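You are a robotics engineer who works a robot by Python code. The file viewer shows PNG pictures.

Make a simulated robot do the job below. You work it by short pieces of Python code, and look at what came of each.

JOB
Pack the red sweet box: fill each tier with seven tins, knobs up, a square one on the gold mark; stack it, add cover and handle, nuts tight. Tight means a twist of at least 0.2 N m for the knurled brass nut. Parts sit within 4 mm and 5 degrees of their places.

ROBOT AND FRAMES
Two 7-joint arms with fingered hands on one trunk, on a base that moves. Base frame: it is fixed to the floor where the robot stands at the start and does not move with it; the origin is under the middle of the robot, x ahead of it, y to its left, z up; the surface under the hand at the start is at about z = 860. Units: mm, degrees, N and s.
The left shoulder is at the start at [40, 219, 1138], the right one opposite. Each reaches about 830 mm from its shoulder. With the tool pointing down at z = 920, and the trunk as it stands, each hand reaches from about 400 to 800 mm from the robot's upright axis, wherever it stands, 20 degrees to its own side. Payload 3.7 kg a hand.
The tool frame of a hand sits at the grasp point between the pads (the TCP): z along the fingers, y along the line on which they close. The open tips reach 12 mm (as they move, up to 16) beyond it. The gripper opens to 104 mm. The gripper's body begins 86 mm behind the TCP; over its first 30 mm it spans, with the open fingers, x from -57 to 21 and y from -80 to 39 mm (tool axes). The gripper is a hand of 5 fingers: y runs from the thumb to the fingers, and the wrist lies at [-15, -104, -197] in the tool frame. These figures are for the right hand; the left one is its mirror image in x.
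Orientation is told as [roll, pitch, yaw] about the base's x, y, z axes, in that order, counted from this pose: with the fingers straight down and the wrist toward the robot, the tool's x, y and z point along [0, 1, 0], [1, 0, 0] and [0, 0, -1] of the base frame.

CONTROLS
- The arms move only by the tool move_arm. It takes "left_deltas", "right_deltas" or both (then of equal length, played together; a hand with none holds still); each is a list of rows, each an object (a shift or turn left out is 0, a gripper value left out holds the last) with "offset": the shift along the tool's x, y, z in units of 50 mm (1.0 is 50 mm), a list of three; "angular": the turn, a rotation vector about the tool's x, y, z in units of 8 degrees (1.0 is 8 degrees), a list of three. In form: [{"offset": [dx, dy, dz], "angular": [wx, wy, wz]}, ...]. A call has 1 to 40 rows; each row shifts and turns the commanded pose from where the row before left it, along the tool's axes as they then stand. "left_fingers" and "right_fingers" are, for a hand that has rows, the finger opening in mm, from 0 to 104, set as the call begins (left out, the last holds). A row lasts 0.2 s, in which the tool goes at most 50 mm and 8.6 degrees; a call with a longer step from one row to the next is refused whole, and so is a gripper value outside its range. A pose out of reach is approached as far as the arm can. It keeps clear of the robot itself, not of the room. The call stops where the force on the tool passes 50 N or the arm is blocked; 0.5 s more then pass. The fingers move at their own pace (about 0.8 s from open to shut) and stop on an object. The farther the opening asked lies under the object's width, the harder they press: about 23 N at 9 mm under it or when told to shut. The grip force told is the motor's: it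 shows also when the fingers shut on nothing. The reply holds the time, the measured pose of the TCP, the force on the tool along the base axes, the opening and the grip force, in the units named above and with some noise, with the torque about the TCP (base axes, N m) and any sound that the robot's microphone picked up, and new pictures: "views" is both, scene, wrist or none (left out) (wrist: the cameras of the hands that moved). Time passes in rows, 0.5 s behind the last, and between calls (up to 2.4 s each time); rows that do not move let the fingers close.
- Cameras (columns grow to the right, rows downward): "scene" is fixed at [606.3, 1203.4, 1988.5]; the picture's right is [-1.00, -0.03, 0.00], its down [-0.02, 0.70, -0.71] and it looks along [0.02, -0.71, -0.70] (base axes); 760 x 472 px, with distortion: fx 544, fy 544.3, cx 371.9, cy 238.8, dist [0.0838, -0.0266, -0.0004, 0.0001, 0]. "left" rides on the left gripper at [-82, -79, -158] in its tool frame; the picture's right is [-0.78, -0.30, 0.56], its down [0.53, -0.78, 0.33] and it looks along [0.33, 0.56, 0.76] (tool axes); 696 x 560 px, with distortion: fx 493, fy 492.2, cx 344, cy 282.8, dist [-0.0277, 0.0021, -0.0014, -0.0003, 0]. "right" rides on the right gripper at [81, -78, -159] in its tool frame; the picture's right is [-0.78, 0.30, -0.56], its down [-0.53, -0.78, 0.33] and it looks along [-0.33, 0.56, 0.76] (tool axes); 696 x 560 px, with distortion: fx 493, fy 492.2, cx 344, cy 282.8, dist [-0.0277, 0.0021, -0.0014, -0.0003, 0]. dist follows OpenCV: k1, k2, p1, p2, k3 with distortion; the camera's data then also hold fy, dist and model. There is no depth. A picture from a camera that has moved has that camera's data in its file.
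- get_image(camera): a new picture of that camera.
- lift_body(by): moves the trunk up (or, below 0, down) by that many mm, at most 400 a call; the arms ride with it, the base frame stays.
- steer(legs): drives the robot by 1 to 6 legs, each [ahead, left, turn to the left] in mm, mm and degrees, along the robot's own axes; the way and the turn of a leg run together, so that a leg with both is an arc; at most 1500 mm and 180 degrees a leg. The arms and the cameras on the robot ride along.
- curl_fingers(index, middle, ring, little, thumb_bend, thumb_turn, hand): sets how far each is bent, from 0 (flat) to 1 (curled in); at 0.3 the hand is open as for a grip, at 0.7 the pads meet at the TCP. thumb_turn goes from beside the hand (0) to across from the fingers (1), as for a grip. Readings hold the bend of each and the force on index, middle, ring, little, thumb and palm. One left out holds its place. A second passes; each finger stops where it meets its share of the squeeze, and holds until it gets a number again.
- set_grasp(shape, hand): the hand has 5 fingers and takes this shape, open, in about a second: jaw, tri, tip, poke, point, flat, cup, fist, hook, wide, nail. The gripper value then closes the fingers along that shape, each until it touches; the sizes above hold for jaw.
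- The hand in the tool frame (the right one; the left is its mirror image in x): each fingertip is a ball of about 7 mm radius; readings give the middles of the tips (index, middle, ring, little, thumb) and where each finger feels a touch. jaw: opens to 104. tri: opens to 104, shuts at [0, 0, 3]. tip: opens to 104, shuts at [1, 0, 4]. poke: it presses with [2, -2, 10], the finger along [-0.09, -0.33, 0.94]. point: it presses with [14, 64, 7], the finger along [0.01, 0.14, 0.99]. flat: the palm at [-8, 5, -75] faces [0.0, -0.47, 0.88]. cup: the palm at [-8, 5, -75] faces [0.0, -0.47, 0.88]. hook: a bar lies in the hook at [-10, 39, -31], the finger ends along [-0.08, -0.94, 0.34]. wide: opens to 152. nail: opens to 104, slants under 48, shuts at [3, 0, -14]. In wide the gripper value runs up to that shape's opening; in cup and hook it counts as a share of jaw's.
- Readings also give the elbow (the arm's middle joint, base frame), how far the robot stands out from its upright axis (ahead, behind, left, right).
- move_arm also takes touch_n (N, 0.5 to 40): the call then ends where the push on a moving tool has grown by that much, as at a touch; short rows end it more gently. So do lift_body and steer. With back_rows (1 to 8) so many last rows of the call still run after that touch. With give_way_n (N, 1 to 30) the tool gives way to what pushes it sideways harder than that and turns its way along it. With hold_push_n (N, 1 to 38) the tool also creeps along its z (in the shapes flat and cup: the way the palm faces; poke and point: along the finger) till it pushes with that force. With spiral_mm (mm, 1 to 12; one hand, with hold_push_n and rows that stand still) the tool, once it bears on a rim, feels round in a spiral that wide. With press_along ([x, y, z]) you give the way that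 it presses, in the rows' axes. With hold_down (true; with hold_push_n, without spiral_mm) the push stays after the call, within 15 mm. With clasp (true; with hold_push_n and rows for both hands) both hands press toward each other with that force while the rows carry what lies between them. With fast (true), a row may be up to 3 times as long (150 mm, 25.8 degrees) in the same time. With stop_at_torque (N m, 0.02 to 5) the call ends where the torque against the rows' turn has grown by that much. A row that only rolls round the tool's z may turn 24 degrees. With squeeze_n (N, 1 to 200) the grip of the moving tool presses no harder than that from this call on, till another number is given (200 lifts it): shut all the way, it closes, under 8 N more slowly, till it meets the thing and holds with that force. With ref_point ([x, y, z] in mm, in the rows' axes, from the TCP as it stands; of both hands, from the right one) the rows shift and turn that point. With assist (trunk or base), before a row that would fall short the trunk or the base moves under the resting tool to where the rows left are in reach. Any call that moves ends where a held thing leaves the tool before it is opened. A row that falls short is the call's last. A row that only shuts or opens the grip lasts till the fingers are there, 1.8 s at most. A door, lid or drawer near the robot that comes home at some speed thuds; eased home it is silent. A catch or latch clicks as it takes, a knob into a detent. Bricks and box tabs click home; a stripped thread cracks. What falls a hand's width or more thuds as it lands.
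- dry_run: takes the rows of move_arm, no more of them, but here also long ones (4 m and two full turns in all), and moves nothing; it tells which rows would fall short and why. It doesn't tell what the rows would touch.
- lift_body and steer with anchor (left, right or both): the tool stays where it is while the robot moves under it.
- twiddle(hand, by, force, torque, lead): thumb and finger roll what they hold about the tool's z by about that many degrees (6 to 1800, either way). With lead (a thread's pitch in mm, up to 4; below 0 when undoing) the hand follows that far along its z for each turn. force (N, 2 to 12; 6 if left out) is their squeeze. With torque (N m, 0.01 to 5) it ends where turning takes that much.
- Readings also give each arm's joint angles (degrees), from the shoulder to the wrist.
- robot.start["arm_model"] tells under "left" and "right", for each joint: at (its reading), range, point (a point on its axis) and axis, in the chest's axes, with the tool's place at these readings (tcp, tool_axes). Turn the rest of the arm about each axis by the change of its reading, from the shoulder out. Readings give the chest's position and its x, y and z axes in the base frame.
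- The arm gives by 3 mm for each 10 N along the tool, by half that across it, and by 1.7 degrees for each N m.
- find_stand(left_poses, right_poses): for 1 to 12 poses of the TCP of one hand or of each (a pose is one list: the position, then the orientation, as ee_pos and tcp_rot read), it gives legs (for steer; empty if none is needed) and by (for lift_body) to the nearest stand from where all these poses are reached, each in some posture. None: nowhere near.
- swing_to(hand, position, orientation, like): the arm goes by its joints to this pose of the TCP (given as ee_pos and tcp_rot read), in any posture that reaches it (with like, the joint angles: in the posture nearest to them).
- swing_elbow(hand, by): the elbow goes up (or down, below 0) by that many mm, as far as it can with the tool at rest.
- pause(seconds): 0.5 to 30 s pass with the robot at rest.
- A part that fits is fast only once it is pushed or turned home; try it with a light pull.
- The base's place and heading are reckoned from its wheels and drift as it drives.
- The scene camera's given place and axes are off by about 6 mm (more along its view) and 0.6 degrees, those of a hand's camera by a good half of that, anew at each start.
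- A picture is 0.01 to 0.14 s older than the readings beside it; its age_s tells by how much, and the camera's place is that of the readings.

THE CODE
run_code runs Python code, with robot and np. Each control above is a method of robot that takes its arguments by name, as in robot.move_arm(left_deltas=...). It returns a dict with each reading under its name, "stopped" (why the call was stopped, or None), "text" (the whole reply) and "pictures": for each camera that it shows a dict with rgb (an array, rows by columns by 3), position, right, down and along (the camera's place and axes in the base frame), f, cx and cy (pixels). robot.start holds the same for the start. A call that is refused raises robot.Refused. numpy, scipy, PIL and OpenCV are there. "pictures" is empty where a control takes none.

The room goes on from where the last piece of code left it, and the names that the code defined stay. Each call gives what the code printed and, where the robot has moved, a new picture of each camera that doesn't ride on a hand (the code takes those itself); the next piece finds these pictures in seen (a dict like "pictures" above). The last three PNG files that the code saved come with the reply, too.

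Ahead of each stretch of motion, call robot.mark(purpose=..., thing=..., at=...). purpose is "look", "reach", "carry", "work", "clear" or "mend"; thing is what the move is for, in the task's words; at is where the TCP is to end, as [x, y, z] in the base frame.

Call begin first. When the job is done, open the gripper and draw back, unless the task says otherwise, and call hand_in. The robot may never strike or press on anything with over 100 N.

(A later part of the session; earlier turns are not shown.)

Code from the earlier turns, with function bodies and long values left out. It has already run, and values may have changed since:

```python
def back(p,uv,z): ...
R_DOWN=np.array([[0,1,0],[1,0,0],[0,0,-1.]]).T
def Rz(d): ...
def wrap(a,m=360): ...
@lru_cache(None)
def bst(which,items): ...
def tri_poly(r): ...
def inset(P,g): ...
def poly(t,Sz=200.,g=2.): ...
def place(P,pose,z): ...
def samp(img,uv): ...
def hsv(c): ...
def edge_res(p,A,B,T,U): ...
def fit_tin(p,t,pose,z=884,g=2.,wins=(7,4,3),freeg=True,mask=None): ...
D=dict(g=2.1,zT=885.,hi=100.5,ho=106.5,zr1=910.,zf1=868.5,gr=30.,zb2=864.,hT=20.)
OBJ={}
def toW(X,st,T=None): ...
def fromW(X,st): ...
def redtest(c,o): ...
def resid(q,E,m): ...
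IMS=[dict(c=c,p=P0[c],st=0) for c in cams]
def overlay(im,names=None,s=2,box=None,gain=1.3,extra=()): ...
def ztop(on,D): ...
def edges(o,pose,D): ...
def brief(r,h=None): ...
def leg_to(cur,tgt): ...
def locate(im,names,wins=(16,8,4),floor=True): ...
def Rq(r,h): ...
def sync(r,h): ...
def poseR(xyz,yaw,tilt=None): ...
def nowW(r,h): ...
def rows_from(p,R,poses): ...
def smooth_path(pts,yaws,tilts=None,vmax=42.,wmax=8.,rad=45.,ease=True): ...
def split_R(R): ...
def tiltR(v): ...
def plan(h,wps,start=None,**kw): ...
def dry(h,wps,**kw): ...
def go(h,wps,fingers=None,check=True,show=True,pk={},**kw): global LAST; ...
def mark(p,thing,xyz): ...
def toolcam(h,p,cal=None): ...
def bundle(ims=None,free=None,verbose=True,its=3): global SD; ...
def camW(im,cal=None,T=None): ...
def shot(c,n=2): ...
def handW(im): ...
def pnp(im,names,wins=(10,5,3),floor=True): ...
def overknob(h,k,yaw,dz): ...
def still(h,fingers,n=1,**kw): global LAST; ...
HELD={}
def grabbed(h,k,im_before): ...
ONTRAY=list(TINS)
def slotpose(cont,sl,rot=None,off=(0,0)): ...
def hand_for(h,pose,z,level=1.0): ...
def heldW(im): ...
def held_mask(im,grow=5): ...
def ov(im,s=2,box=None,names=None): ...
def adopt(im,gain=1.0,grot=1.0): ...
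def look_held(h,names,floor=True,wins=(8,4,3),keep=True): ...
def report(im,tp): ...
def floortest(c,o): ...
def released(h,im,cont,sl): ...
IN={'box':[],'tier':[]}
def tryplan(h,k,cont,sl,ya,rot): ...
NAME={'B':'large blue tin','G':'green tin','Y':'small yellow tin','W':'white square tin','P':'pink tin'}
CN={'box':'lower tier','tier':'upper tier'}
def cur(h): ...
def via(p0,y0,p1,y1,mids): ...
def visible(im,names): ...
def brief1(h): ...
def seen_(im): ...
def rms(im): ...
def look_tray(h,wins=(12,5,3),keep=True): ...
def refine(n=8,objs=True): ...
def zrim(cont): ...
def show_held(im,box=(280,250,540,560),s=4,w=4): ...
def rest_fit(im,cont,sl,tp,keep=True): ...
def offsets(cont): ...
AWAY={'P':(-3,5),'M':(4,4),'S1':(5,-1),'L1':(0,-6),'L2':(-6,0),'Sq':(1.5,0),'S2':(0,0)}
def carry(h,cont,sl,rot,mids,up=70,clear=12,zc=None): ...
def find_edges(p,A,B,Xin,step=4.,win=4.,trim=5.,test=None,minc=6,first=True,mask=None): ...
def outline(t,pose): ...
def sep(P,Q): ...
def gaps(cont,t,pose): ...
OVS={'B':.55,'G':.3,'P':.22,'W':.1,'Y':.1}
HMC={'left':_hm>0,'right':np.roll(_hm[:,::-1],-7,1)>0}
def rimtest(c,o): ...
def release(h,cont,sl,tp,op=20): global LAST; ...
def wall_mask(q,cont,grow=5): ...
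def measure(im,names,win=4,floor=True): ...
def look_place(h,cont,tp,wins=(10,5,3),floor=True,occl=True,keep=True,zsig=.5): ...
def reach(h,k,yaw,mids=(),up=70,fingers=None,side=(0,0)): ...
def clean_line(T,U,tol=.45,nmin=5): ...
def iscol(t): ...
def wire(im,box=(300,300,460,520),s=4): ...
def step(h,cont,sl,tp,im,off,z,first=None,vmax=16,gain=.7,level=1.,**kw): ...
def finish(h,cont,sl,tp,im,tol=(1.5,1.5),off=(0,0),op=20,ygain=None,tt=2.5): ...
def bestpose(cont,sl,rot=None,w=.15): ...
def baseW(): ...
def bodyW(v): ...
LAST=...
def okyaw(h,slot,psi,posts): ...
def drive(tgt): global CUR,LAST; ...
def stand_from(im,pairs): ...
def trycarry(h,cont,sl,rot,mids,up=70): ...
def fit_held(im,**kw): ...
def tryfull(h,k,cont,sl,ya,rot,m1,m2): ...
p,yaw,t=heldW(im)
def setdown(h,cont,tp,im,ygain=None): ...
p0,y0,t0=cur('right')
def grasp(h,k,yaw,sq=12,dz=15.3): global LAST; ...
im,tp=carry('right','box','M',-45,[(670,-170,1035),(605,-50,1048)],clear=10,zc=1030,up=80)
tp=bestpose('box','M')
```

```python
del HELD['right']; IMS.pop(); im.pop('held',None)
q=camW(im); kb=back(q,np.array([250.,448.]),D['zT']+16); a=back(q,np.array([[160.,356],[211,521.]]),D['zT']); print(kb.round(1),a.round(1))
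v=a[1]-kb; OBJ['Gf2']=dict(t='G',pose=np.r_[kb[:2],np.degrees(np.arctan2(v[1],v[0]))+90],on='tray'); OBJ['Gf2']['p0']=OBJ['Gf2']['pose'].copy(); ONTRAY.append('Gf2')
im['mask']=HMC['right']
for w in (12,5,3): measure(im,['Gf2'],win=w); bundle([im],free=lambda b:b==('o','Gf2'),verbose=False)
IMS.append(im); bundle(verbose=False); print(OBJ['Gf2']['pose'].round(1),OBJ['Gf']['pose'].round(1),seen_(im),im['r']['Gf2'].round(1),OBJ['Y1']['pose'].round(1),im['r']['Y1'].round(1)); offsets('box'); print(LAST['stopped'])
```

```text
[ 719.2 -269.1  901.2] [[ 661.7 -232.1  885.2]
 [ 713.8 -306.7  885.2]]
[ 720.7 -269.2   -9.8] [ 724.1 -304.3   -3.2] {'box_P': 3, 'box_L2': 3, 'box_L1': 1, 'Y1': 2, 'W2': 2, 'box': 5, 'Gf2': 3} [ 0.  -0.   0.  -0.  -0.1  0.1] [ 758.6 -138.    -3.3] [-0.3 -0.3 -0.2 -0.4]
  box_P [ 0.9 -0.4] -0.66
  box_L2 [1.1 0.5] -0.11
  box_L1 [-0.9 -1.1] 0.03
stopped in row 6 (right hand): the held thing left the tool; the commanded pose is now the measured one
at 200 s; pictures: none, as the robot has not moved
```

```python
print([l for l in LAST['text'].split('\n') if not l.startswith(('left','right'))])
adopt(im,gain=1)
mark('mend','green tin',overknob('right','Gf2',80,13))
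go('right',[(overknob('right','Gf2',80,70),80),(overknob('right','Gf2',80,42),80)],fingers=26,show=False); brief1('right')
im=grasp('right','Gf2',80,dz=12.8); wire(im,box=(200,280,420,520),s=3).save('r.png'); print(LAST['right_fingertips'],LAST.get('right_touch'))
```

```text
['clock: 200.4', 'trunk travel left (down, up): [-453.0, 18.0]', 'robot x, y, heading: [29.0, -116.0, 39.0]', 'stands out: [482.0, 304.0, 601.0, 681.0]', 'chest position: [33.0, -116.9, 1215.4]', 'chest axes: [[0.7783, 0.6278, -0.0008], [-0.6278, 0.7783, 0.0016], [0.0016, -0.0007, 1.0]]', 'stopped in row 6 (right hand): the held thing left the tool; the commanded pose is now the measured one']
  adopt [ 1.3 -2.   1.9] [0.01 0.12 0.04] vs reading [ 1.3 -2.   1.9] n [0.3 0.  0. ]
 t 201.7  F [-0.1, 0.4, -0.5] op 26.0 ff [0.0, 0.0, 0.0, 0.1, 0.1, 0.0] q [21, 74, -15, 64, 107, -72, -66] el [432, -452, 1133] []
  seen {'Y1': 2, 'W2': 2, 'Gf2': 3} 0.3
  adopt [ 0.6 -0.5  1.6] [-0.09  0.18  0.26] vs reading [0.5 0.  0.9] n [0.7 0.5 0.8]
  at knob, off [ 0.2  1.  -0. ] {'Y1': 2, 'W2': 2, 'Gf2': 2} 0.49
 t 202.8  F [-0.3, 0.2, 1.2] op 25.9 ff [0.3, 0.0, 0.0, 0.0, 0.9, 0.0] q [19, 71, -15, 62, 106, -70, -69] el [431, -449, 1123] []
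 t 203.9  F [0.3, 1.4, 1.9] op 3.5 ff [1.1, 1.7, 0.1, 0.0, 2.3, 0.1] q [19, 71, -15, 62, 106, -70, -69] el [431, -449, 1123] []
 t 204.6  F [-0.6, -0.7, 1.1] op 5.2 ff [6.6, 6.8, 0.0, 0.1, 11.8, 0.0] q [19, 71, -15, 62, 106, -70, -69] el [431, -449, 1123] []
  held shift [ 0.5  2.9  0.  -0.5  0.3  0. ] sd [0.5 0.6 0.3] pts [33, 53, 11] eo [0.1 0.1 0.1] rms 0.1 knob [-1.   1.8  2.7] tilt [-0.1  0.3]
[[9.8, 7.2, 4.0], [-9.3, 10.8, 3.2], [-25.6, -6.7, -61.2], [-36.1, -8.1, -65.8], [-0.4, -9.4, 2.7]] [[4.6, 4.1, 5.4], [-6.6, 7.7, 2.9], None, None, [-1.6, -6.4, 3.9]]
at 205 s; pictures: scene, r.png
```

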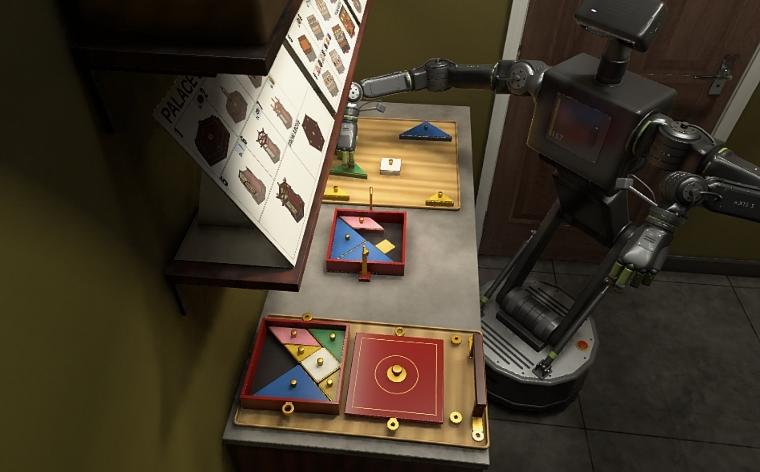

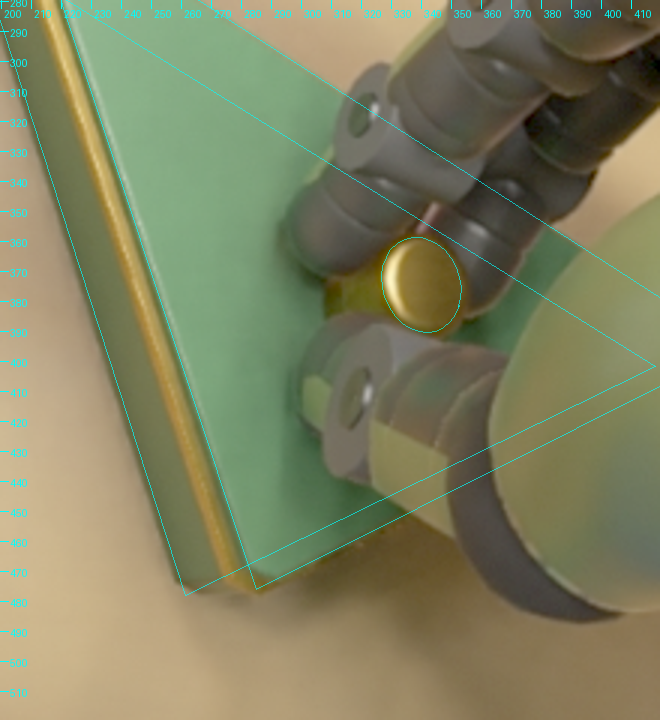

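```python
_carry=carry
def carry(h,cont,sl,rot,mids,up=70,clear=12,zc=None):
    p0,y0,t0=cur(h); tp=slotpose(cont,sl,rot); wp=hand_for(h,slotpose(cont,sl,rot,off=AWAY[sl]),zrim(cont)+21+clear,level=0)
    mark('carry',NAME[HELD[h]['t']]+' into the '+CN[cont],hand_for(h,tp,ztop(cont,D))[0])
    s0=p0+[0,0,up]; top=np.r_[wp[0][:2],zc or wp[0][2]+40]
    r=go(h,[(s0,y0)]+via(s0,y0,top,wp[1],mids)+[wp],show=False,pk=dict(vmax=36,wmax=7)); brief1(h)
    if r['stopped']: raise RuntimeError(r['stopped'])
    return look_place(h,cont,tp),tp
im,tp=carry('right','box','M',-45,[(670,-160,1035),(605,-50,1048)],clear=10,zc=1030,up=80); ov(im,s=1).save('r.png')
bundle(verbose=False); offsets('box'); tp=bestpose('box','M'); report(im,tp)
```

```text
t 208.1  F [1.1, 0.5, -1.0] op 5.2 ff [6.3, 7.7, 0.0, 0.0, 10.4, 0.0] q [40, 50, -38, 113, 41, -80, 40] el [462, -340, 1062] []
  held shift [-0.2 -0.  -0.1 -0.8 -1.4  0.2] sd [0.6 0.7 0.4] pts [34, 53, 12] eo [0.1 0.1 0.1] rms 0.13 knob [-0.8  1.8  2.9] tilt [1.3 1.1]
  tin off [1.28 4.58] yaw 0.31 z 938.1 tilt [-0.1  1.8] seen {'box_L2': 2, 'box_L1': 3, 'box': 8} res 0.59
  box_P [ 1.  -0.4] -0.63
  box_L2 [1.2 0.4] -0.07
  box_L1 [-0.3 -1.2] 0.05
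  best [ 0.24  0.24 -0.  ] {'wall': 2.5, 'P': 3.7}
  tin off [1.14 4.36] yaw 0.31 z 938.1 tilt [-0.1  1.8] seen {'box_L2': 2, 'box_L1': 3, 'box': 8} res 0.45
at 208 s; pictures: scene, r.png
```

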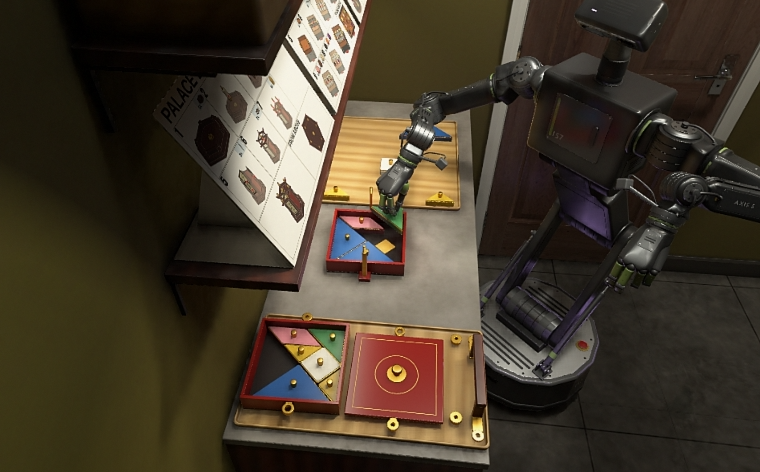

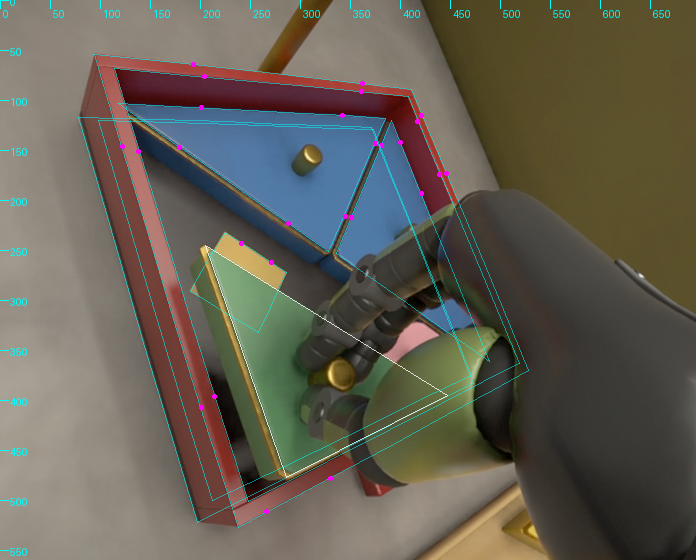

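```python
for k in OVS: OVS[k]=.1
def safe(im,h,cont,m=.9):
    p,yaw,t=heldW(im); return min(gaps(cont,HELD[h]['t'],np.r_[p[:2],yaw]).values())>m and np.linalg.norm(t)<3
im=step('right','box','M',tp,im,(.7,.7),ztop('box',D)+26,first=((3,3),zrim('box')+26,zrim('box')+13),gain=.7,vmax=12)
if safe(im,'right','box',0): im=step('right','box','M',tp,im,(0,0),ztop('box',D)+5,gain=.8,vmax=9,touch_n=3)
```

```text
adopt [-2.6  1.  -2. ] [-0.1   0.02  0.04] vs reading [0.6 0.  0.1] n [-0.4 -0.6  0.4]
 t 210.1  F [-0.7, 0.2, -0.5] op 5.2 ff [6.4, 7.8, 0.0, 0.0, 10.4, 0.1] q [34, 51, -38, 113, 38, -75, 41] el [452, -354, 1057] []
  held shift [ 0.1  0.2 -0.  -0.2 -0.3 -0.1] sd [0.5 0.6 0.4] pts [34, 53, 12] eo [0.1 0.  0. ] rms 0.11 knob [-1.   1.9  2.9] tilt [1.6 1.3]
  tin off [ 0.64 -1.31] yaw -0.28 z 912.4 tilt [-0.   0.4] seen {'box_L2': 3, 'box_L1': 3, 'box': 7} res 0.59
  gaps {'wall': 0.9, 'P': 4.5}
  adopt [-0.4 -1.9 -1.9] [-0.1   0.04 -0.17] vs reading [-0.1  0.8  0.2] n [ 2.   0.  -0.5]
 t 211.5  F [-0.1, 0.0, -0.3] op 4.6 ff [6.6, 8.9, 0.0, 0.0, 10.1, 0.0] q [32, 51, -38, 112, 37, -72, 41] el [449, -355, 1050] []
  held shift [ 0.1  0.   0.  -0.1  0.5  1.9] sd [1.7 0.9 0.5] pts [29, 0, 10] eo [-0.  0. -0.] rms 0.23 knob [-1.   1.9  2.8] tilt [1.1 1.4]
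  tin off [0.19 1.11] yaw 2.08 z 894.0 tilt [ 0.4 -0.2] seen {'box_L2': 2, 'box_L1': 3, 'box': 7} res 0.52
  gaps {'wall': 0.3, 'P': 0.5}
at 212 s; pictures: scene
```

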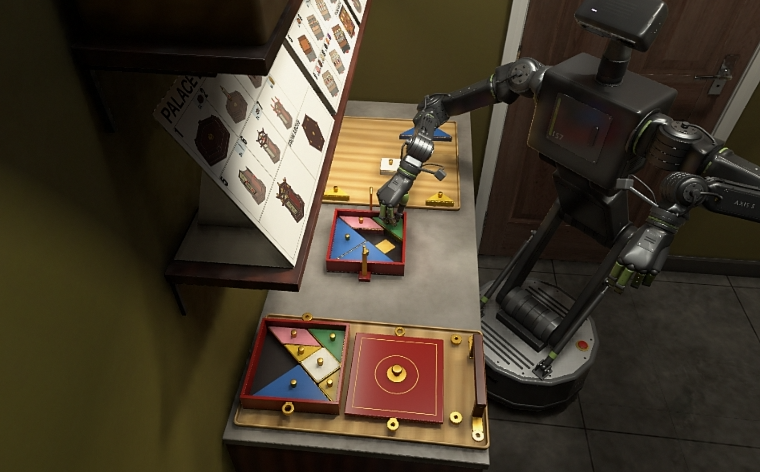

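```python
ov(im,s=3,box=(150,200,500,540)).save('r.png'); _=show_held(im); print(LAST['right_fingertips'])
```

```text
0 [ 0.1  0.3 -0.1  0.   0.  -0.2 -0.3 -0.3 -0.3 -0.3 -0.2 -0.1 -0.2  0.1
  0.2  0.2  0.4  0.5  0.6]
2 [ 0.2  0.1 -0.3  0.2 -0.1 -0. ]
[[9.8, 7.2, 4.0], [-9.3, 10.8, 3.2], [-25.2, -5.3, -65.5], [-37.3, -5.1, -71.1], [-1.1, -9.6, 3.2]]
at 212 s; pictures: r.png
```

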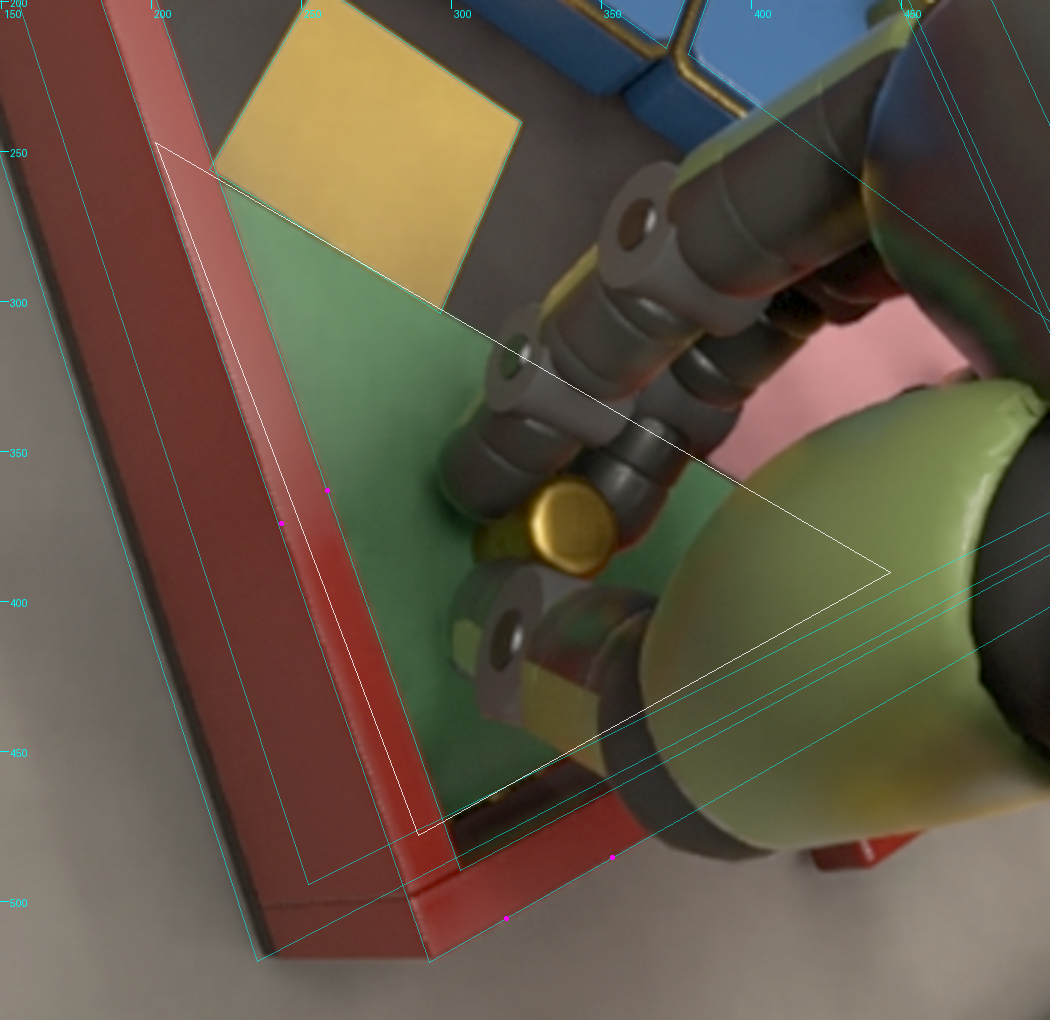

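```python
im,ok=finish('right','box','M',tp,im,tol=(1.5,1.2),op=16,off=(-.2,-.2))
```

```text
adopt [0.3 1.1 0.6] [-0.11 -0.01  0.23] vs reading [-0.4 -0.6  0.2] n [-0.2  0.4 -0.6]
 t 212.9 STOP stopped in row 4 (right hand): the force on the tool changed by as much as was asked; the  F [-0.2, 0.0, 0.0] op 4.9 ff [7.4, 9.5, 0.0, 0.1, 11.6, 0.0] q [32, 50, -38, 112, 34, -72, 43] el [449, -354, 1047] []
  held shift [ 0.  -0.2 -0.  -0.1 -0.   0.4] sd [1.7 2.  1.2] pts [27, 0, 0] eo [0. 0. 0.] rms 0.07 knob [-1.   1.7  2.8] tilt [1.1 1.5]
  tin off [0.04 0.25] yaw 0.55 z 889.2 tilt [0.2 0. ] seen {'box_L2': 3, 'box_L1': 3, 'box': 7} res 0.66
  adopt [-0.4 -0.6  1.1] [-0.01  0.01  0.09] vs reading [-0.4 -0.6  1.1] n [ 0.5 -0.3 -0.5]
  gaps {'wall': 1.7, 'P': 3.2}
 t 213.9  F [0.2, 0.3, 0.3] op 13.8 ff [0.1, 0.0, 0.0, 0.1, 0.3, 0.0] q [32, 50, -38, 112, 34, -72, 43] el [449, -354, 1047] []
  held shift [-0.  -0.3 -0.2 -0.3  0.  -0.1] sd [1.8 2.  1.2] pts [28, 0, 0] eo [0. 0. 0.] rms 0.07 knob [-1.1  1.4  3. ] tilt [1.1 1.8]
  tin off [-0.4  -0.49] yaw 0.45 z 889.2 tilt [0.3 0.2] seen {'box_L2': 2, 'box_L1': 3, 'box': 6} res 0.55
  adopt [-0.  -0.3  0.2] [ 0.04 -0.08 -0.01] vs reading [-0.4 -0.6  1. ] n [ 0.4 -0.2 -0.5]
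  rests box_M [-0.18 -0.26] 0.19 edges 1 [-0.  0.]
at 214 s; pictures: scene
```

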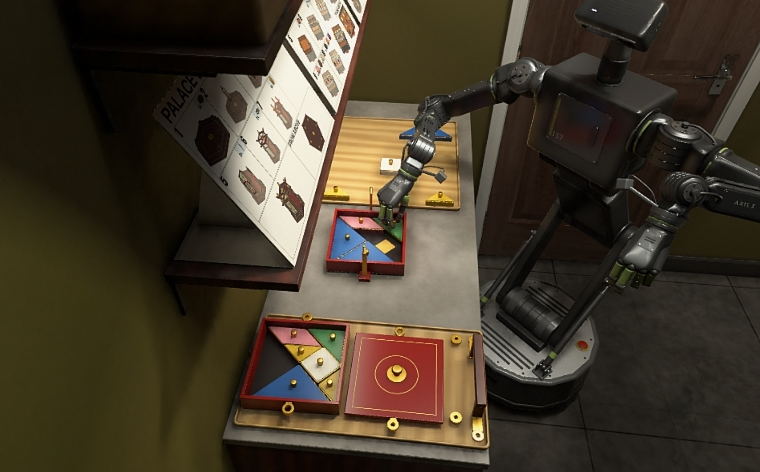

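```python
reach('right','W2',70,mids=[(572,-90,1020)],up=100)
im=grasp('right','W2',70,dz=13.5)
im,tp=carry('right','box','Sq',-45,[(575,-120,1030),(585,-20,1040)],clear=8,zc=1010,up=80); ov(im,s=1).save('r.png')
bundle(verbose=False); offsets('box'); tp=bestpose('box','Sq',-45); report(im,tp); wire(im,box=(180,260,420,520),s=3).save('l.png')
```

```text
t 217.6  F [-0.1, 0.2, 0.0] op 16.3 ff [0.1, 0.0, 0.0, 0.0, 0.1, 0.1] q [46, 109, -77, 107, 134, -31, -60] el [354, -528, 1281] []
  seen {'W2': 3, 'Y4': 1} 0.21
  adopt [-0.9  0.7  1.2] [ 0.06 -0.02 -0.04] vs reading [0.2 0.5 0.8] n [-0.1  0.2  0.2]
  at knob, off [0.2 0.  0.3] {'Y1': 3, 'W2': 3} 0.22
 t 218.6  F [-0.2, -0.4, -0.2] op 25.6 ff [0.1, 0.0, 0.1, 0.0, 0.2, 0.0] q [46, 106, -82, 104, 135, -28, -64] el [365, -522, 1266] []
 t 220.3  F [-0.3, 0.1, 0.5] op 6.0 ff [3.4, 4.0, 0.0, 0.1, 7.1, 0.0] q [46, 106, -82, 104, 135, -28, -64] el [365, -522, 1266] []
  held shift [ 1.1  0.7 -0.5  0.8  0.5 -3. ] sd [0.4 0.4 0.1] pts [17, 36, 33, 6] eo [0.7 0.2 0.6 0.1] rms 0.17 knob [-1.1  0.9  4.2] tilt [-0.6 -0.7]
 t 221.5 STOP stopped in row 4 (right hand): the held thing left the tool; the commanded pose is now the F [0.3, 0.3, 0.9] op 0.1 ff [0.0, 0.0, 0.1, 0.0, 0.1, 0.0] q [46, 111, -72, 108, 131, -34, -55] el [345, -529, 1290] []
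Traceback (most recent call last):
  File "code104", line 4, in <module>
    im,tp=carry('right','box','Sq',-45,[(575,-120,1030),(585,-20,1040)],clear=8,zc=1010,up=80); ov(im,s=1).save('r.png')
          ~~~~~^^^^^^^^^^^^^^^^^^^^^^^^^^^^^^^^^^^^^^^^^^^^^^^^^^^^^^^^^^^^^^^^^^^^^^^^^^^^^^^
  File "code100", line 8, in carry
    if r['stopped']: raise RuntimeError(r['stopped'])
                     ^^^^^^^^^^^^^^^^^^^^^^^^^^^^^^^^
RuntimeError: stopped in row 4 (right hand): the held thing left the tool; the commanded pose is now the measured one
at 222 s; pictures: scene
```

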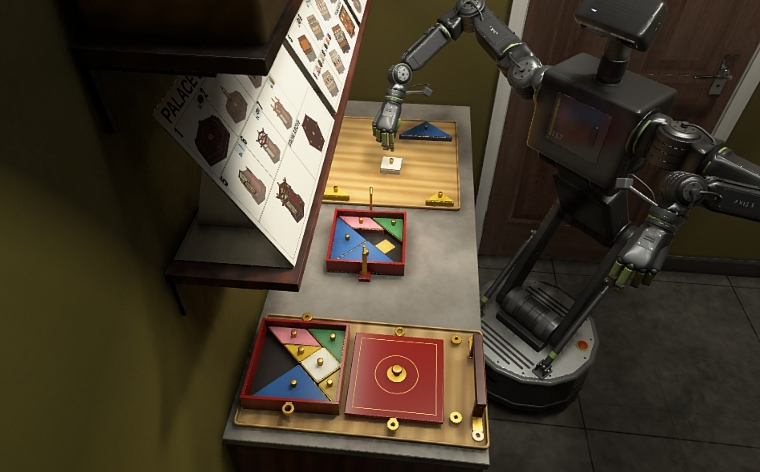

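```python
print(LAST['text'][-900:]); print(LAST['right_fingertips'],LAST['right_bend'])
imG=im if False else None
Hs=HELD.pop('right'); im=shot('right'); im['mask']=HMC['right']
OBJ['W3']=dict(t='W',pose=OBJ['W2']['pose'].copy(),on='tray'); OBJ['W3']['p0']=OBJ['W3']['pose'].copy(); ONTRAY.append('W3')
overlay(im,['W3','Y1','Y4','Bn2'],s=2).save('r.png'); print(handW(im)[0].round(1))
```

```text
ight_tcp_rot: [-0.2, -0.2, 67.8]
right_force: [0.3, 0.3, 0.9]
right_moment: [0.01, 0.02, -0.05]
right_opening: 0.1
right_grasp_force: 5.1
right_shape: tri
right_bend: [0.7, 0.71, 0.95, 0.97, 0.7, 1.0]
right_finger forces: [0.0, 0.0, 0.1, 0.0, 0.1, 0.0]
right_fingertips: [[9.1, 3.9, 4.9], [-9.1, 4.3, 3.6], [-24.5, -7.3, -55.3], [-36.0, -8.9, -61.6], [-0.1, -6.8, 3.5]]
right_joint angles: [45.9, 111.3, -72.4, 108.0, 131.2, -34.5, -55.0]
right_elbow: [338.4, -538.1, 1289.6]
right joints allow a turn about the tool's z of: [20.0, -160.0]
trunk travel left (down, up): [-454.0, 17.0]
robot x, y, heading: [29.0, -115.9, 39.0]
stands out: [438.0, 304.0, 601.0, 613.0]
chest position: [32.3, -117.0, 1217.4]
chest axes: [[0.7784, 0.6278, -0.0003], [-0.6278, 0.7784, 0.0012], [0.001, -0.0007, 1.0]]
stopped in row 4 (right hand): the held thing left the tool; the commanded pose is now the measured one
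[[9.1, 3.9, 4.9], [-9.1, 4.3, 3.6], [-24.5, -7.3, -55.3], [-36.0, -8.9, -61.6], [-0.1, -6.8, 3.5]] [0.7, 0.71, 0.95, 0.97, 0.7, 1.0]
[ 588.3 -280.9  959.1]
at 222 s; pictures: r.png
```

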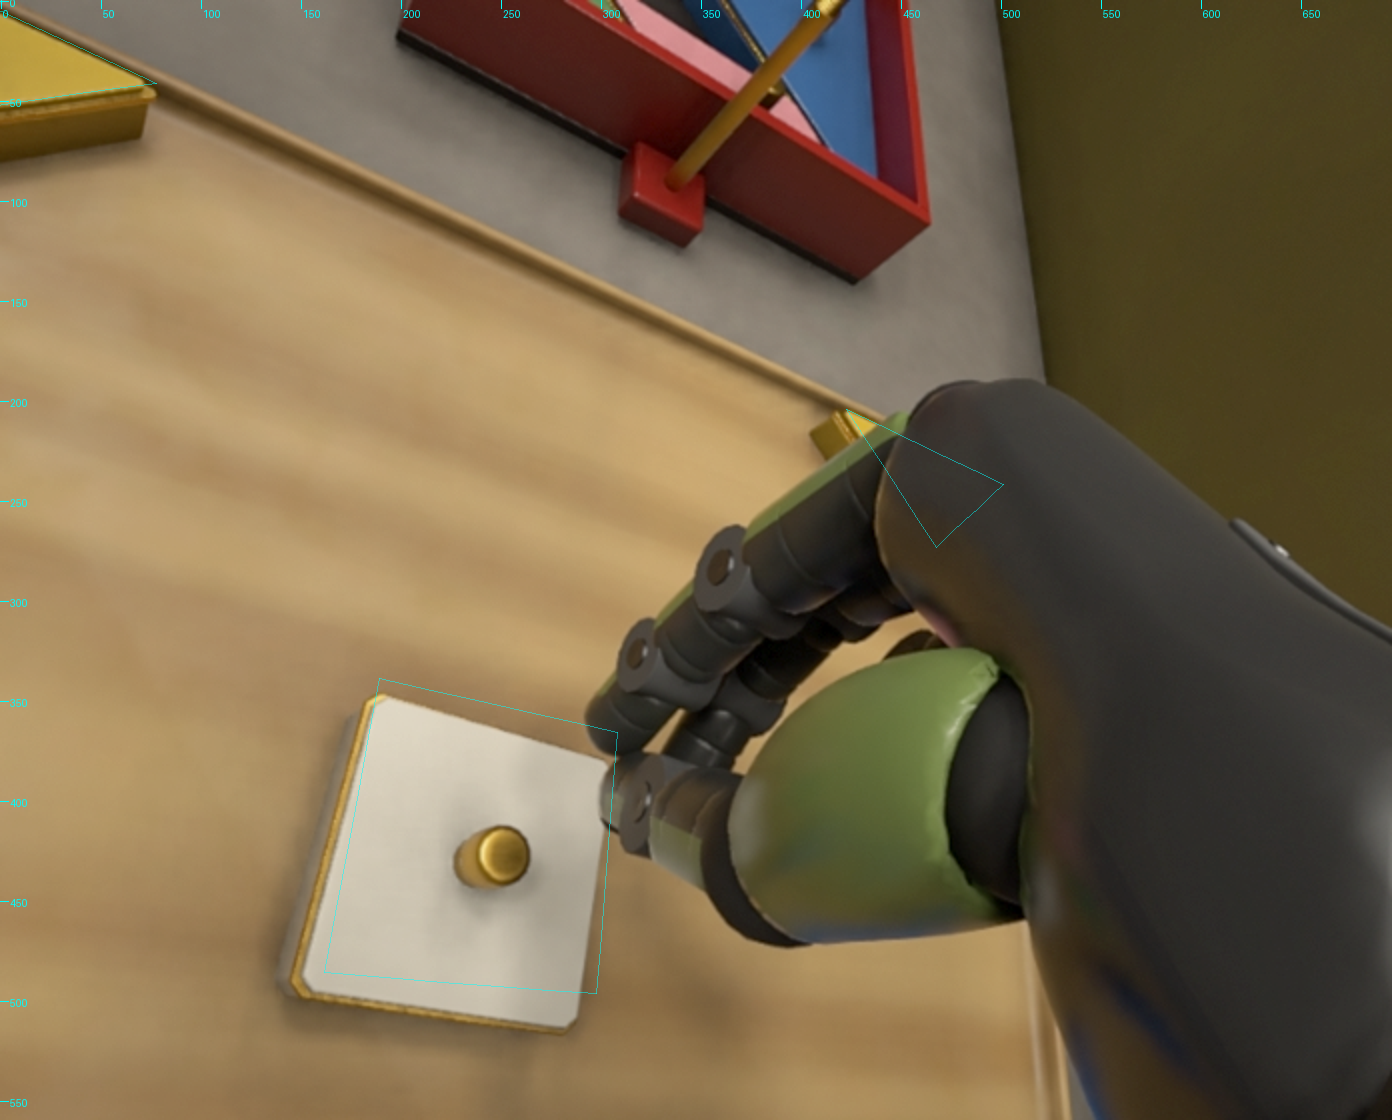

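```python
q=camW(im); kb=back(q,np.array([251.5,427.]),D['zT']+16); OBJ['W3']['pose']=np.r_[kb[:2],-7.]; OBJ['W3']['p0']=OBJ['W3']['pose'].copy()
for w in (10,5,3): measure(im,['W3'],win=w); bundle([im],free=lambda b:b==('o','W3'),verbose=False)
measure(im,['Y4','box'],win=5); IMS.append(im); bundle(verbose=False); print(OBJ['W3']['pose'].round(1),seen_(im),rms(im))
def pinch(h,sq):
    global LAST
    LAST=robot.move_arm(**{h+'_deltas':[{}]*4,h+'_fingers':0},squeeze_n=sq); brief1(h)
    for i in range(2):
        if LAST[h+'_grasp_force']>.9*sq and LAST[h+'_finger forces'][4]>.65*sq: break
        LAST=robot.pause(seconds=.5); brief1(h)
    print('  grip',LAST[h+'_grasp_force'],[LAST[h+'_fingertips'][i] for i in(0,1,4)],LAST.get(h+'_touch'))
def grasp(h,k,yaw,sq=8,dz=13.3,near=False):
    global LAST
    im=look_tray(h); bundle(verbose=False,its=1); print('  seen',seen_(im),rms(im)); assert k in im['m'] and rms(im)<.8
    adopt(im,gain=.7); go(h,[(overknob(h,k,yaw,dz+14),yaw),(overknob(h,k,yaw,dz),yaw)],pk=dict(vmax=14,rad=8),show=False,fingers=26)
    im1=look_tray(h,wins=(6,3),keep=False); e=handW(im1)[0]-overknob(h,k,yaw,dz); print('  at knob, off',e.round(1),seen_(im1),rms(im1)); brief1(h)
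    if np.linalg.norm(e[:2])>4: raise RuntimeError('off')
    if np.linalg.norm(e[:2])>2.9 or e[2]>1.8 or LAST[h+'_force'][2]>4:
        adopt(im1,gain=.7); go(h,[(overknob(h,k,yaw,dz),yaw)],pk=dict(ease=False),show=False); im1=look_tray(h,wins=(6,3),keep=False); print('  now off',(handW(im1)[0]-overknob(h,k,yaw,dz)).round(1))
    pinch(h,sq); grabbed(h,k,im1); im2=shot(h); fit_held(im2,tsig=1); return im2
adopt(im,gain=.8); mark('mend','white square tin',overknob('right','W3',66,13))
im=grasp('right','W3',66); wire(im,box=(180,260,420,520),s=3).save('l.png')
```

```text
[ 583.7 -293.1   -7.5] {'W3': 4, 'Y4': 2, 'box': 4} 0.17
  adopt [0.3 1.8 2.2] [-0.01  0.12  0.07] vs reading [0.3 1.8 2.2] n [ 1.3  0.2 -0.8]
  seen {'Y4': 2, 'W3': 4} 0.14
  adopt [-0.   0.5  0.3] [-0.    0.08  0.02] vs reading [0.2 1.9 2.1] n [ 1.1  0.1 -0.7]
  at knob, off [-0.6  0.1 -0.6] {'Y1': 3, 'W3': 3} 0.25
 t 223.2  F [0.8, 0.2, 1.0] op 26.8 ff [0.9, 0.0, 0.1, 0.0, 0.7, 0.0] q [47, 108, -84, 106, 134, -25, -61] el [357, -524, 1268] []
 t 224.6  F [0.3, -0.6, 1.3] op 7.0 ff [1.7, 1.2, 0.1, 0.0, 2.6, 0.1] q [47, 108, -84, 106, 134, -25, -61] el [356, -527, 1273] []
 t 225.1  F [0.8, -1.0, 2.2] op 7.3 ff [3.5, 3.5, 0.0, 0.0, 6.8, 0.0] q [47, 108, -84, 106, 134, -25, -61] el [356, -527, 1273] []
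 t 225.6  F [-0.2, -0.3, 2.3] op 7.1 ff [3.2, 3.6, 0.0, 0.0, 5.8, 0.0] q [47, 108, -84, 106, 134, -25, -61] el [358, -525, 1272] []
  grip 7.1 [[7.9, 6.3, 4.0], [-8.8, 9.0, 3.7], [0.5, -12.9, 2.8]] [[4.2, 5.3, 6.3], [-5.9, 5.1, 3.7], None, None, [-0.8, -7.9, 4.4]]
  held shift [ 0.6 -0.6 -0.7  0.5  0.3  0.1] sd [0.4 0.4 0.1] pts [17, 36, 24, 6] eo [0.7 0.4 0.5 0.4] rms 0.17 knob [-1.9 -0.3  3.4] tilt [-0.5 -0.3]
at 226 s; pictures: scene, l.png
```

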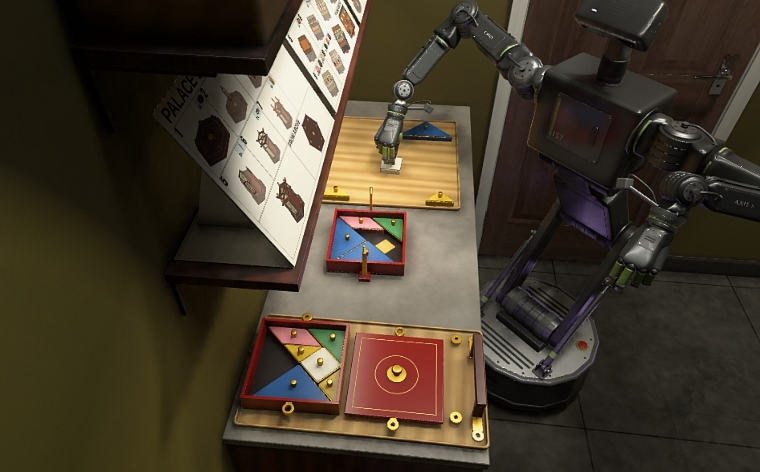

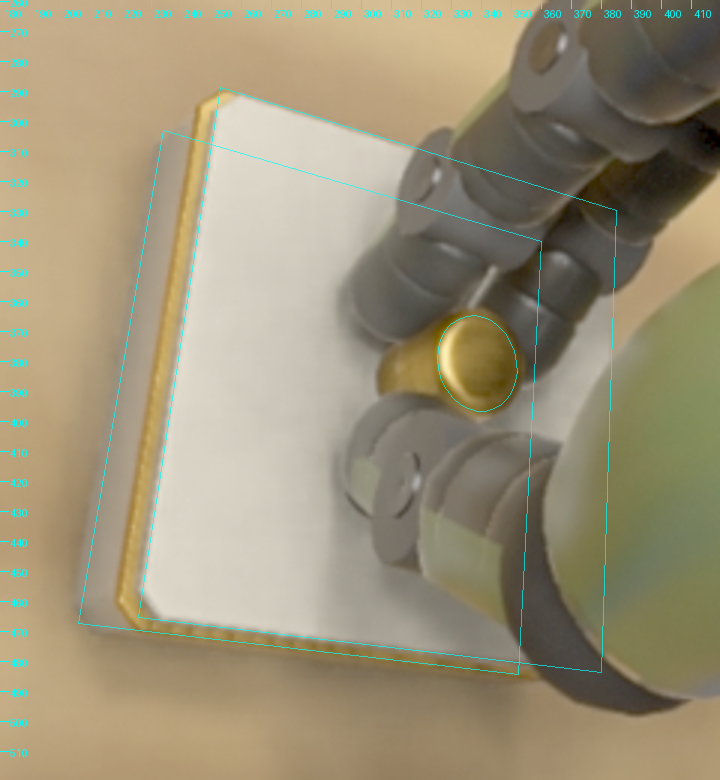

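```python
mark('carry','white square tin into the lower tier',np.r_[slotpose('box','Sq')[:2],902])
p0,y0,t0=cur('right'); r=go('right',[(p0+[0,0,22],y0,t0)],pk=dict(vmax=6),show=False); brief1('right'); print(LAST['right_grasp_force'],[LAST['right_fingertips'][i] for i in(0,1,4)],LAST.get('right_touch'))
im=shot('right'); fit_held(im); wire(im,box=(180,260,420,520),s=3).save('l.png')
```

```text
t 226.9  F [0.7, -0.4, -0.9] op 8.0 ff [2.6, 4.8, 0.0, 0.1, 6.4, 0.0] q [47, 110, -81, 108, 133, -27, -59] el [350, -526, 1277] []
7.6 [[8.9, 6.1, 3.4], [-8.1, 8.7, 2.6], [0.8, -11.8, 2.2]] [[4.1, 3.9, 3.5], [-5.8, 5.7, 3.3], None, None, [0.3, -7.7, 2.6]]
  held shift [ 0.5  0.6 -0.1 -2.3 -1.3 -3.1] sd [0.5 0.8 0.2] pts [15, 36, 20, 0] eo [0.2 0.  0.2 0. ] rms 0.13 knob [-1.8  0.1  2.8] tilt [1.3 1.6]
at 227 s; pictures: scene, l.png
```

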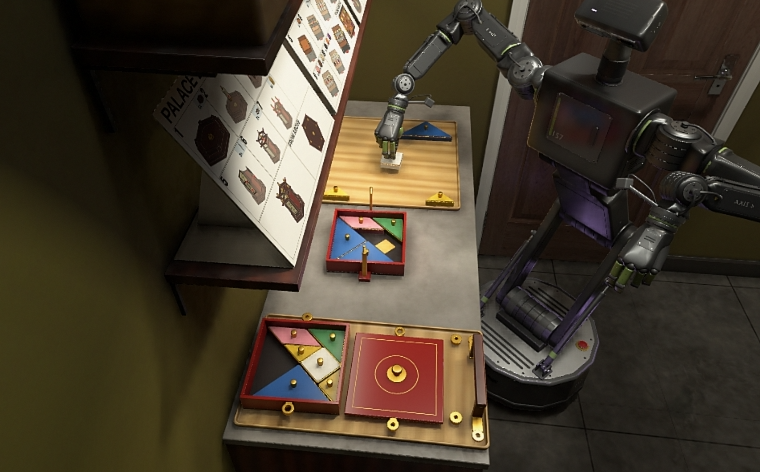

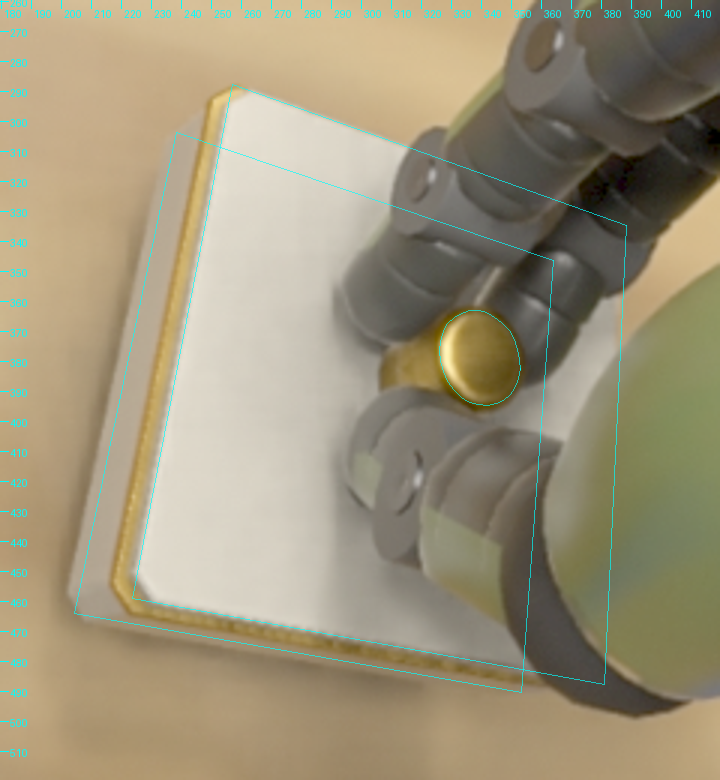

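```python
im,tp=carry('right','box','Sq',-45,[(572,-120,1025),(582,-20,1035)],clear=8,zc=1005,up=55); ov(im,s=1).save('r.png')
bundle(verbose=False); offsets('box'); tp=bestpose('box','Sq',-45); report(im,tp); wire(im,box=(180,260,420,520),s=3).save('l.png')
```

```text
t 231.0  F [-0.4, 0.0, -0.1] op 7.4 ff [2.2, 5.4, 0.0, 0.1, 6.3, 0.0] q [-66, 146, 41, 99, 60, -45, 93] el [500, -216, 1315] []
  held shift [ 0.6  0.1 -0.7  1.5  1.3 -0.9] sd [0.4 0.5 0.1] pts [15, 36, 33, 8] eo [0.6 0.3 0.4 0.3] rms 0.26 knob [-2.4  0.2  3.4] tilt [-0.3  0.4]
  tin off [ 2.5 -0.3] yaw -0.75 z 936.0 tilt [0.5 0.3] seen {'box_P': 2, 'box_L2': 2, 'box_L1': 3, 'box_M': 2, 'box': 9} res 0.77
  box_P [ 1.3 -0.4] -0.71
  box_L2 [1.1 0.2] -0.03
  box_L1 [ 0.2 -1.6] 0.07
  box_M [ 0.5 -0.7] 0.23
  best [-0.34 -0.38  0.07] {'wall': 3.6, 'P': 7.9, 'L2': 8.7, 'L1': 3.1, 'M': 3.3}
  tin off [ 2.7  -0.04] yaw -0.84 z 936.3 tilt [0.6 0.3] seen {'box_P': 2, 'box_L2': 2, 'box_L1': 3, 'box_M': 2, 'box': 9} res 0.45
at 231 s; pictures: scene, r.png, l.png
```

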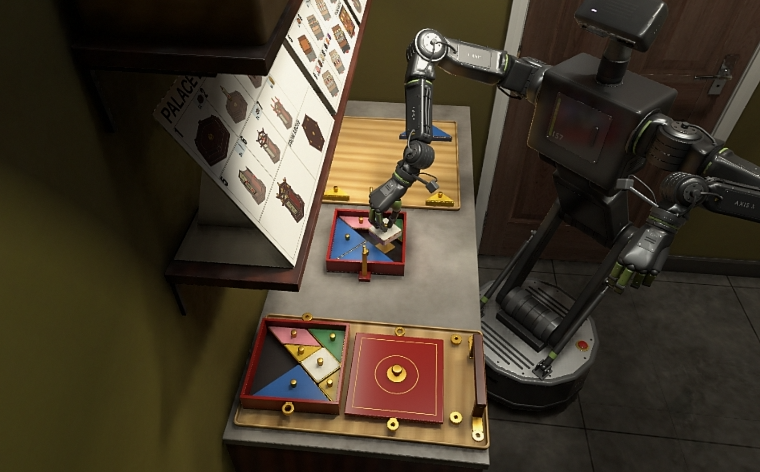

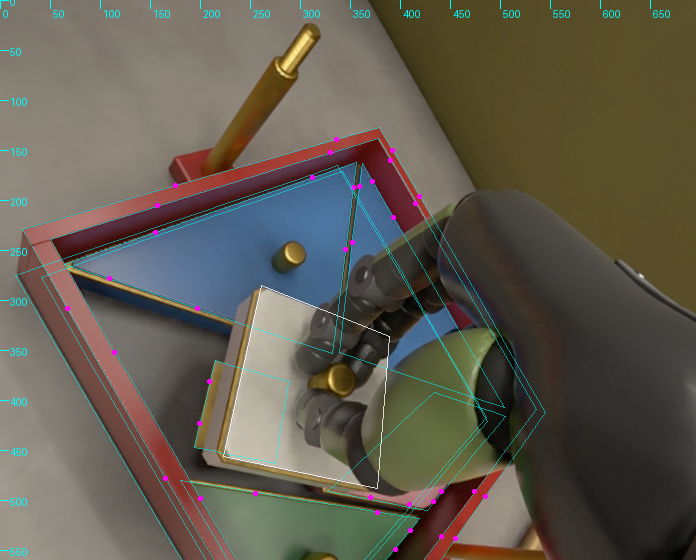

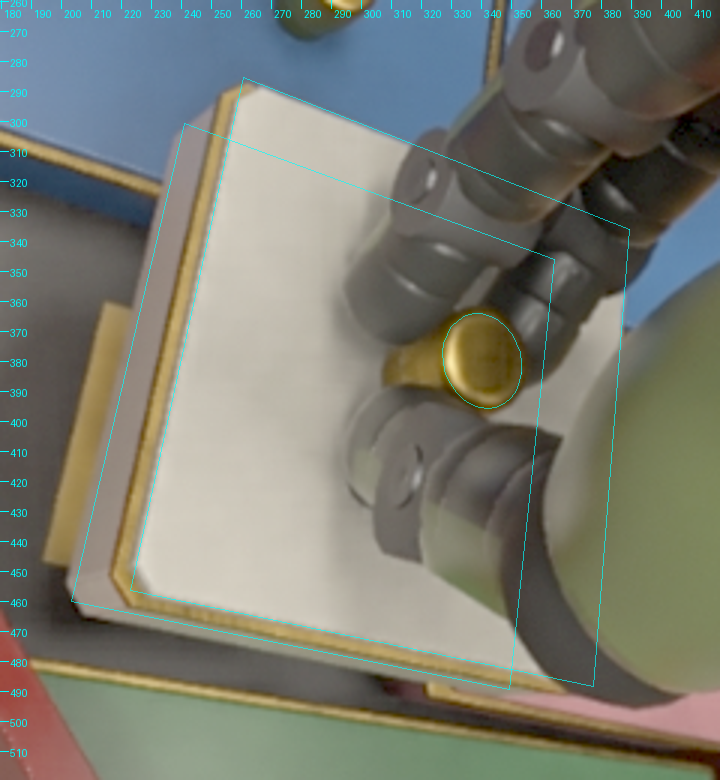

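```python
im=step('right','box','Sq',tp,im,(0,0),ztop('box',D)+25,first=((1,0),zrim('box')+24,zrim('box')+14),gain=.7,vmax=12)
if safe(im,'right','box',.3): im=step('right','box','Sq',tp,im,(0,0),ztop('box',D)+5,gain=.8,vmax=9,touch_n=3)
```

```text
adopt [ 0.3 -0.2 -1.5] [-0.32  0.05  0.15] vs reading [1.3 0.2 1. ] n [ 0.3  1.  -0.3]
Traceback (most recent call last):
  File "code109", line 2, in <module>
    im=step('right','box','Sq',tp,im,(0,0),ztop('box',D)+25,first=((1,0),zrim('box')+24,zrim('box')+14),gain=.7,vmax=12)
  File "code71", line 14, in step
    go(h,wps,pk=dict(vmax=vmax,wmax=4.5,rad=2),show=False,**kw); brief1(h); HELD[h]['low']=z<zrim(cont)+20
    ~~^^^^^^^^^^^^^^^^^^^^^^^^^^^^^^^^^^^^^^^^^^^^^^^^^^^^^^^^^
  File "code20", line 7, in go
    if 'every row' not in t: raise RuntimeError(t)
                             ^^^^^^^^^^^^^^^^^^^^^
RuntimeError: right hand would fall short: row 3 (row 3: joint 1, 2 at its end (1 is at the shoulder); short by 10.0 mm and 0.0 degrees; another posture of the arm reaches the last pose; with assist the robot looks for a place from which the rows are in reach)
at 231 s; pictures: scene
```

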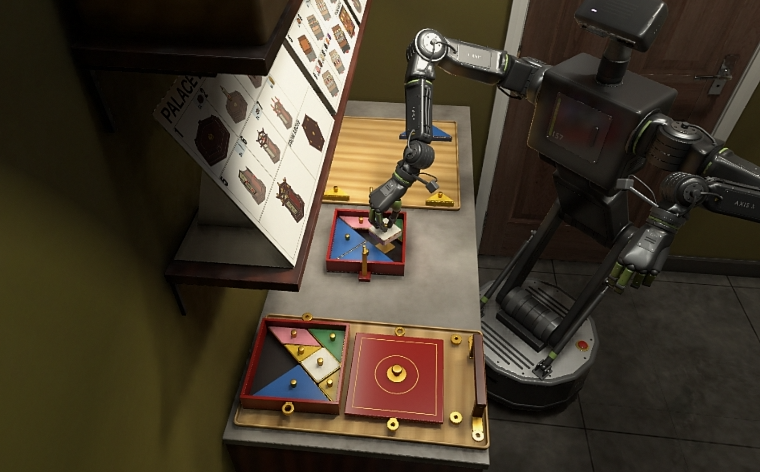

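```python
LAST=robot.lift_body(by=-60,anchor='right'); brief(LAST,'right'); sync(LAST,'right'); sync(LAST,'left')
im=look_place('right','box',tp)
for dz in (25,52):
    p0,y0,t0=cur('right'); dry('right',[(p0+[-3,3,-dz],y0,t0)],vmax=10)
```

```text
t 232.7 stopped: None base [29.0, -116.0, 39.0] chest [31.8, -114.0, 1157.3]
  right [608.7, 71.5, 949.5] [-0.2, 0.2, 27.9] F [0.2, 0.4, -0.7] M [-0.01, -0.04, 0.03] op 6.9 grip 7.7 q [-58, 145, 42, 100, 70, -48, 85] el [488, -249, 1285]
  * right_touch [[3.9, 4.0, 3.1], [-7.1, 5.5, 3.8], None, None, [-0.1, -7.3, 3.1]]
  held shift [ 0.4  0.4 -0.6 -0.2  0.1  0.5] sd [0.4 0.5 0.1] pts [15, 36, 32, 8] eo [0.6 0.2 0.4 0.3] rms 0.19 knob [-2.4  0.4  3.3] tilt [-0.3  0.7]
  tin off [ 2.63 -0.22] yaw -0.38 z 937.2 tilt [0.8 0.3] seen {'box_P': 2, 'box_L2': 2, 'box_L1': 3, 'box_M': 2, 'box': 9} res 0.44
4 rows: every row is in reach
7 rows: every row is in reach
at 233 s; pictures: scene
```

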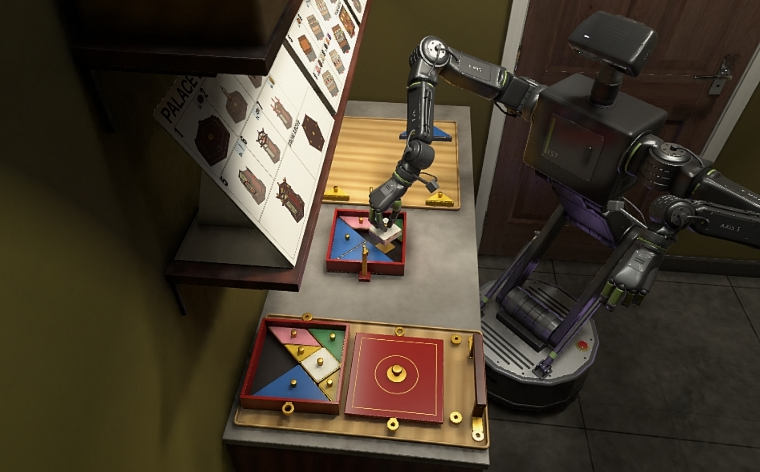

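```python
print(LAST['clock'],list(HELD),IN,ONTRAY)
im=step('right','box','Sq',tp,im,(0,0),ztop('box',D)+25,first=((1,0),zrim('box')+24,zrim('box')+14),gain=.9,vmax=12)
if safe(im,'right','box',.5): im=step('right','box','Sq',tp,im,(0,0),ztop('box',D)+5,gain=.8,vmax=9,touch_n=3)
```

```text
232.7 ['right'] {'box': ['box_P', 'box_L2', 'box_L1', 'box_M'], 'tier': ['tier_L1', 'tier_P', 'tier_M', 'tier_Sq', 'tier_S1', 'tier_S2']} ['Y1', 'Y4', 'Bn2']
  adopt [0.5 0.6 1. ] [ 0.06  0.01 -0.01] vs reading [0.5 0.6 1. ] n [-0.1 -0.9 -1. ]
 t 233.8  F [0.4, -0.5, -0.7] op 6.9 ff [2.2, 5.6, 0.1, 0.1, 6.8, 0.0] q [-61, 146, 41, 101, 64, -47, 91] el [492, -226, 1276] []
  held shift [ 0.4  0.3 -0.6 -0.2 -0.2 -0.1] sd [0.4 0.5 0.1] pts [15, 36, 32, 7] eo [0.6 0.3 0.4 0.3] rms 0.2 knob [-2.4  0.5  3.3] tilt [-0.1  0.9]
  tin off [-0.86  1.47] yaw -0.41 z 913.7 tilt [0.1 0.2] seen {'box_P': 2, 'box_L2': 2, 'box_L1': 3, 'box_M': 2, 'box': 8} res 0.43
  gaps {'wall': 2.8, 'P': 9.8, 'L2': 9.6, 'L1': 2.5, 'M': 3.5}
  adopt [-0.9  1.5  0.3] [ 0.11 -0.   -0.32] vs reading [ 0.3 -0.5  0.2] n [ 1.7  1.1 -0. ]
 t 235.3  F [-0.4, 0.4, 0.0] op 6.9 ff [2.2, 5.6, 0.0, 0.1, 6.7, 0.0] q [-63, 145, 41, 101, 60, -46, 94] el [498, -227, 1263] []
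  held shift [ 0.5  0.4 -0.7 -0.4  0.3 -0.1] sd [0.4 0.5 0.1] pts [15, 34, 30, 8] eo [0.6 0.2 0.4 0.3] rms 0.31 knob [-2.5  0.8  3.4] tilt [-0.3  1.3]
  tin off [ 0.62 -1.1 ] yaw -0.02 z 892.8 tilt [ 0.4 -0.1] seen {'box_P': 1, 'box_L2': 2, 'box_L1': 3, 'box_M': 2, 'box': 7} res 0.48
  gaps {'wall': 4.2, 'P': 6.7, 'L2': 8.1, 'L1': 3.5, 'M': 2.9}
at 235 s; pictures: scene
```

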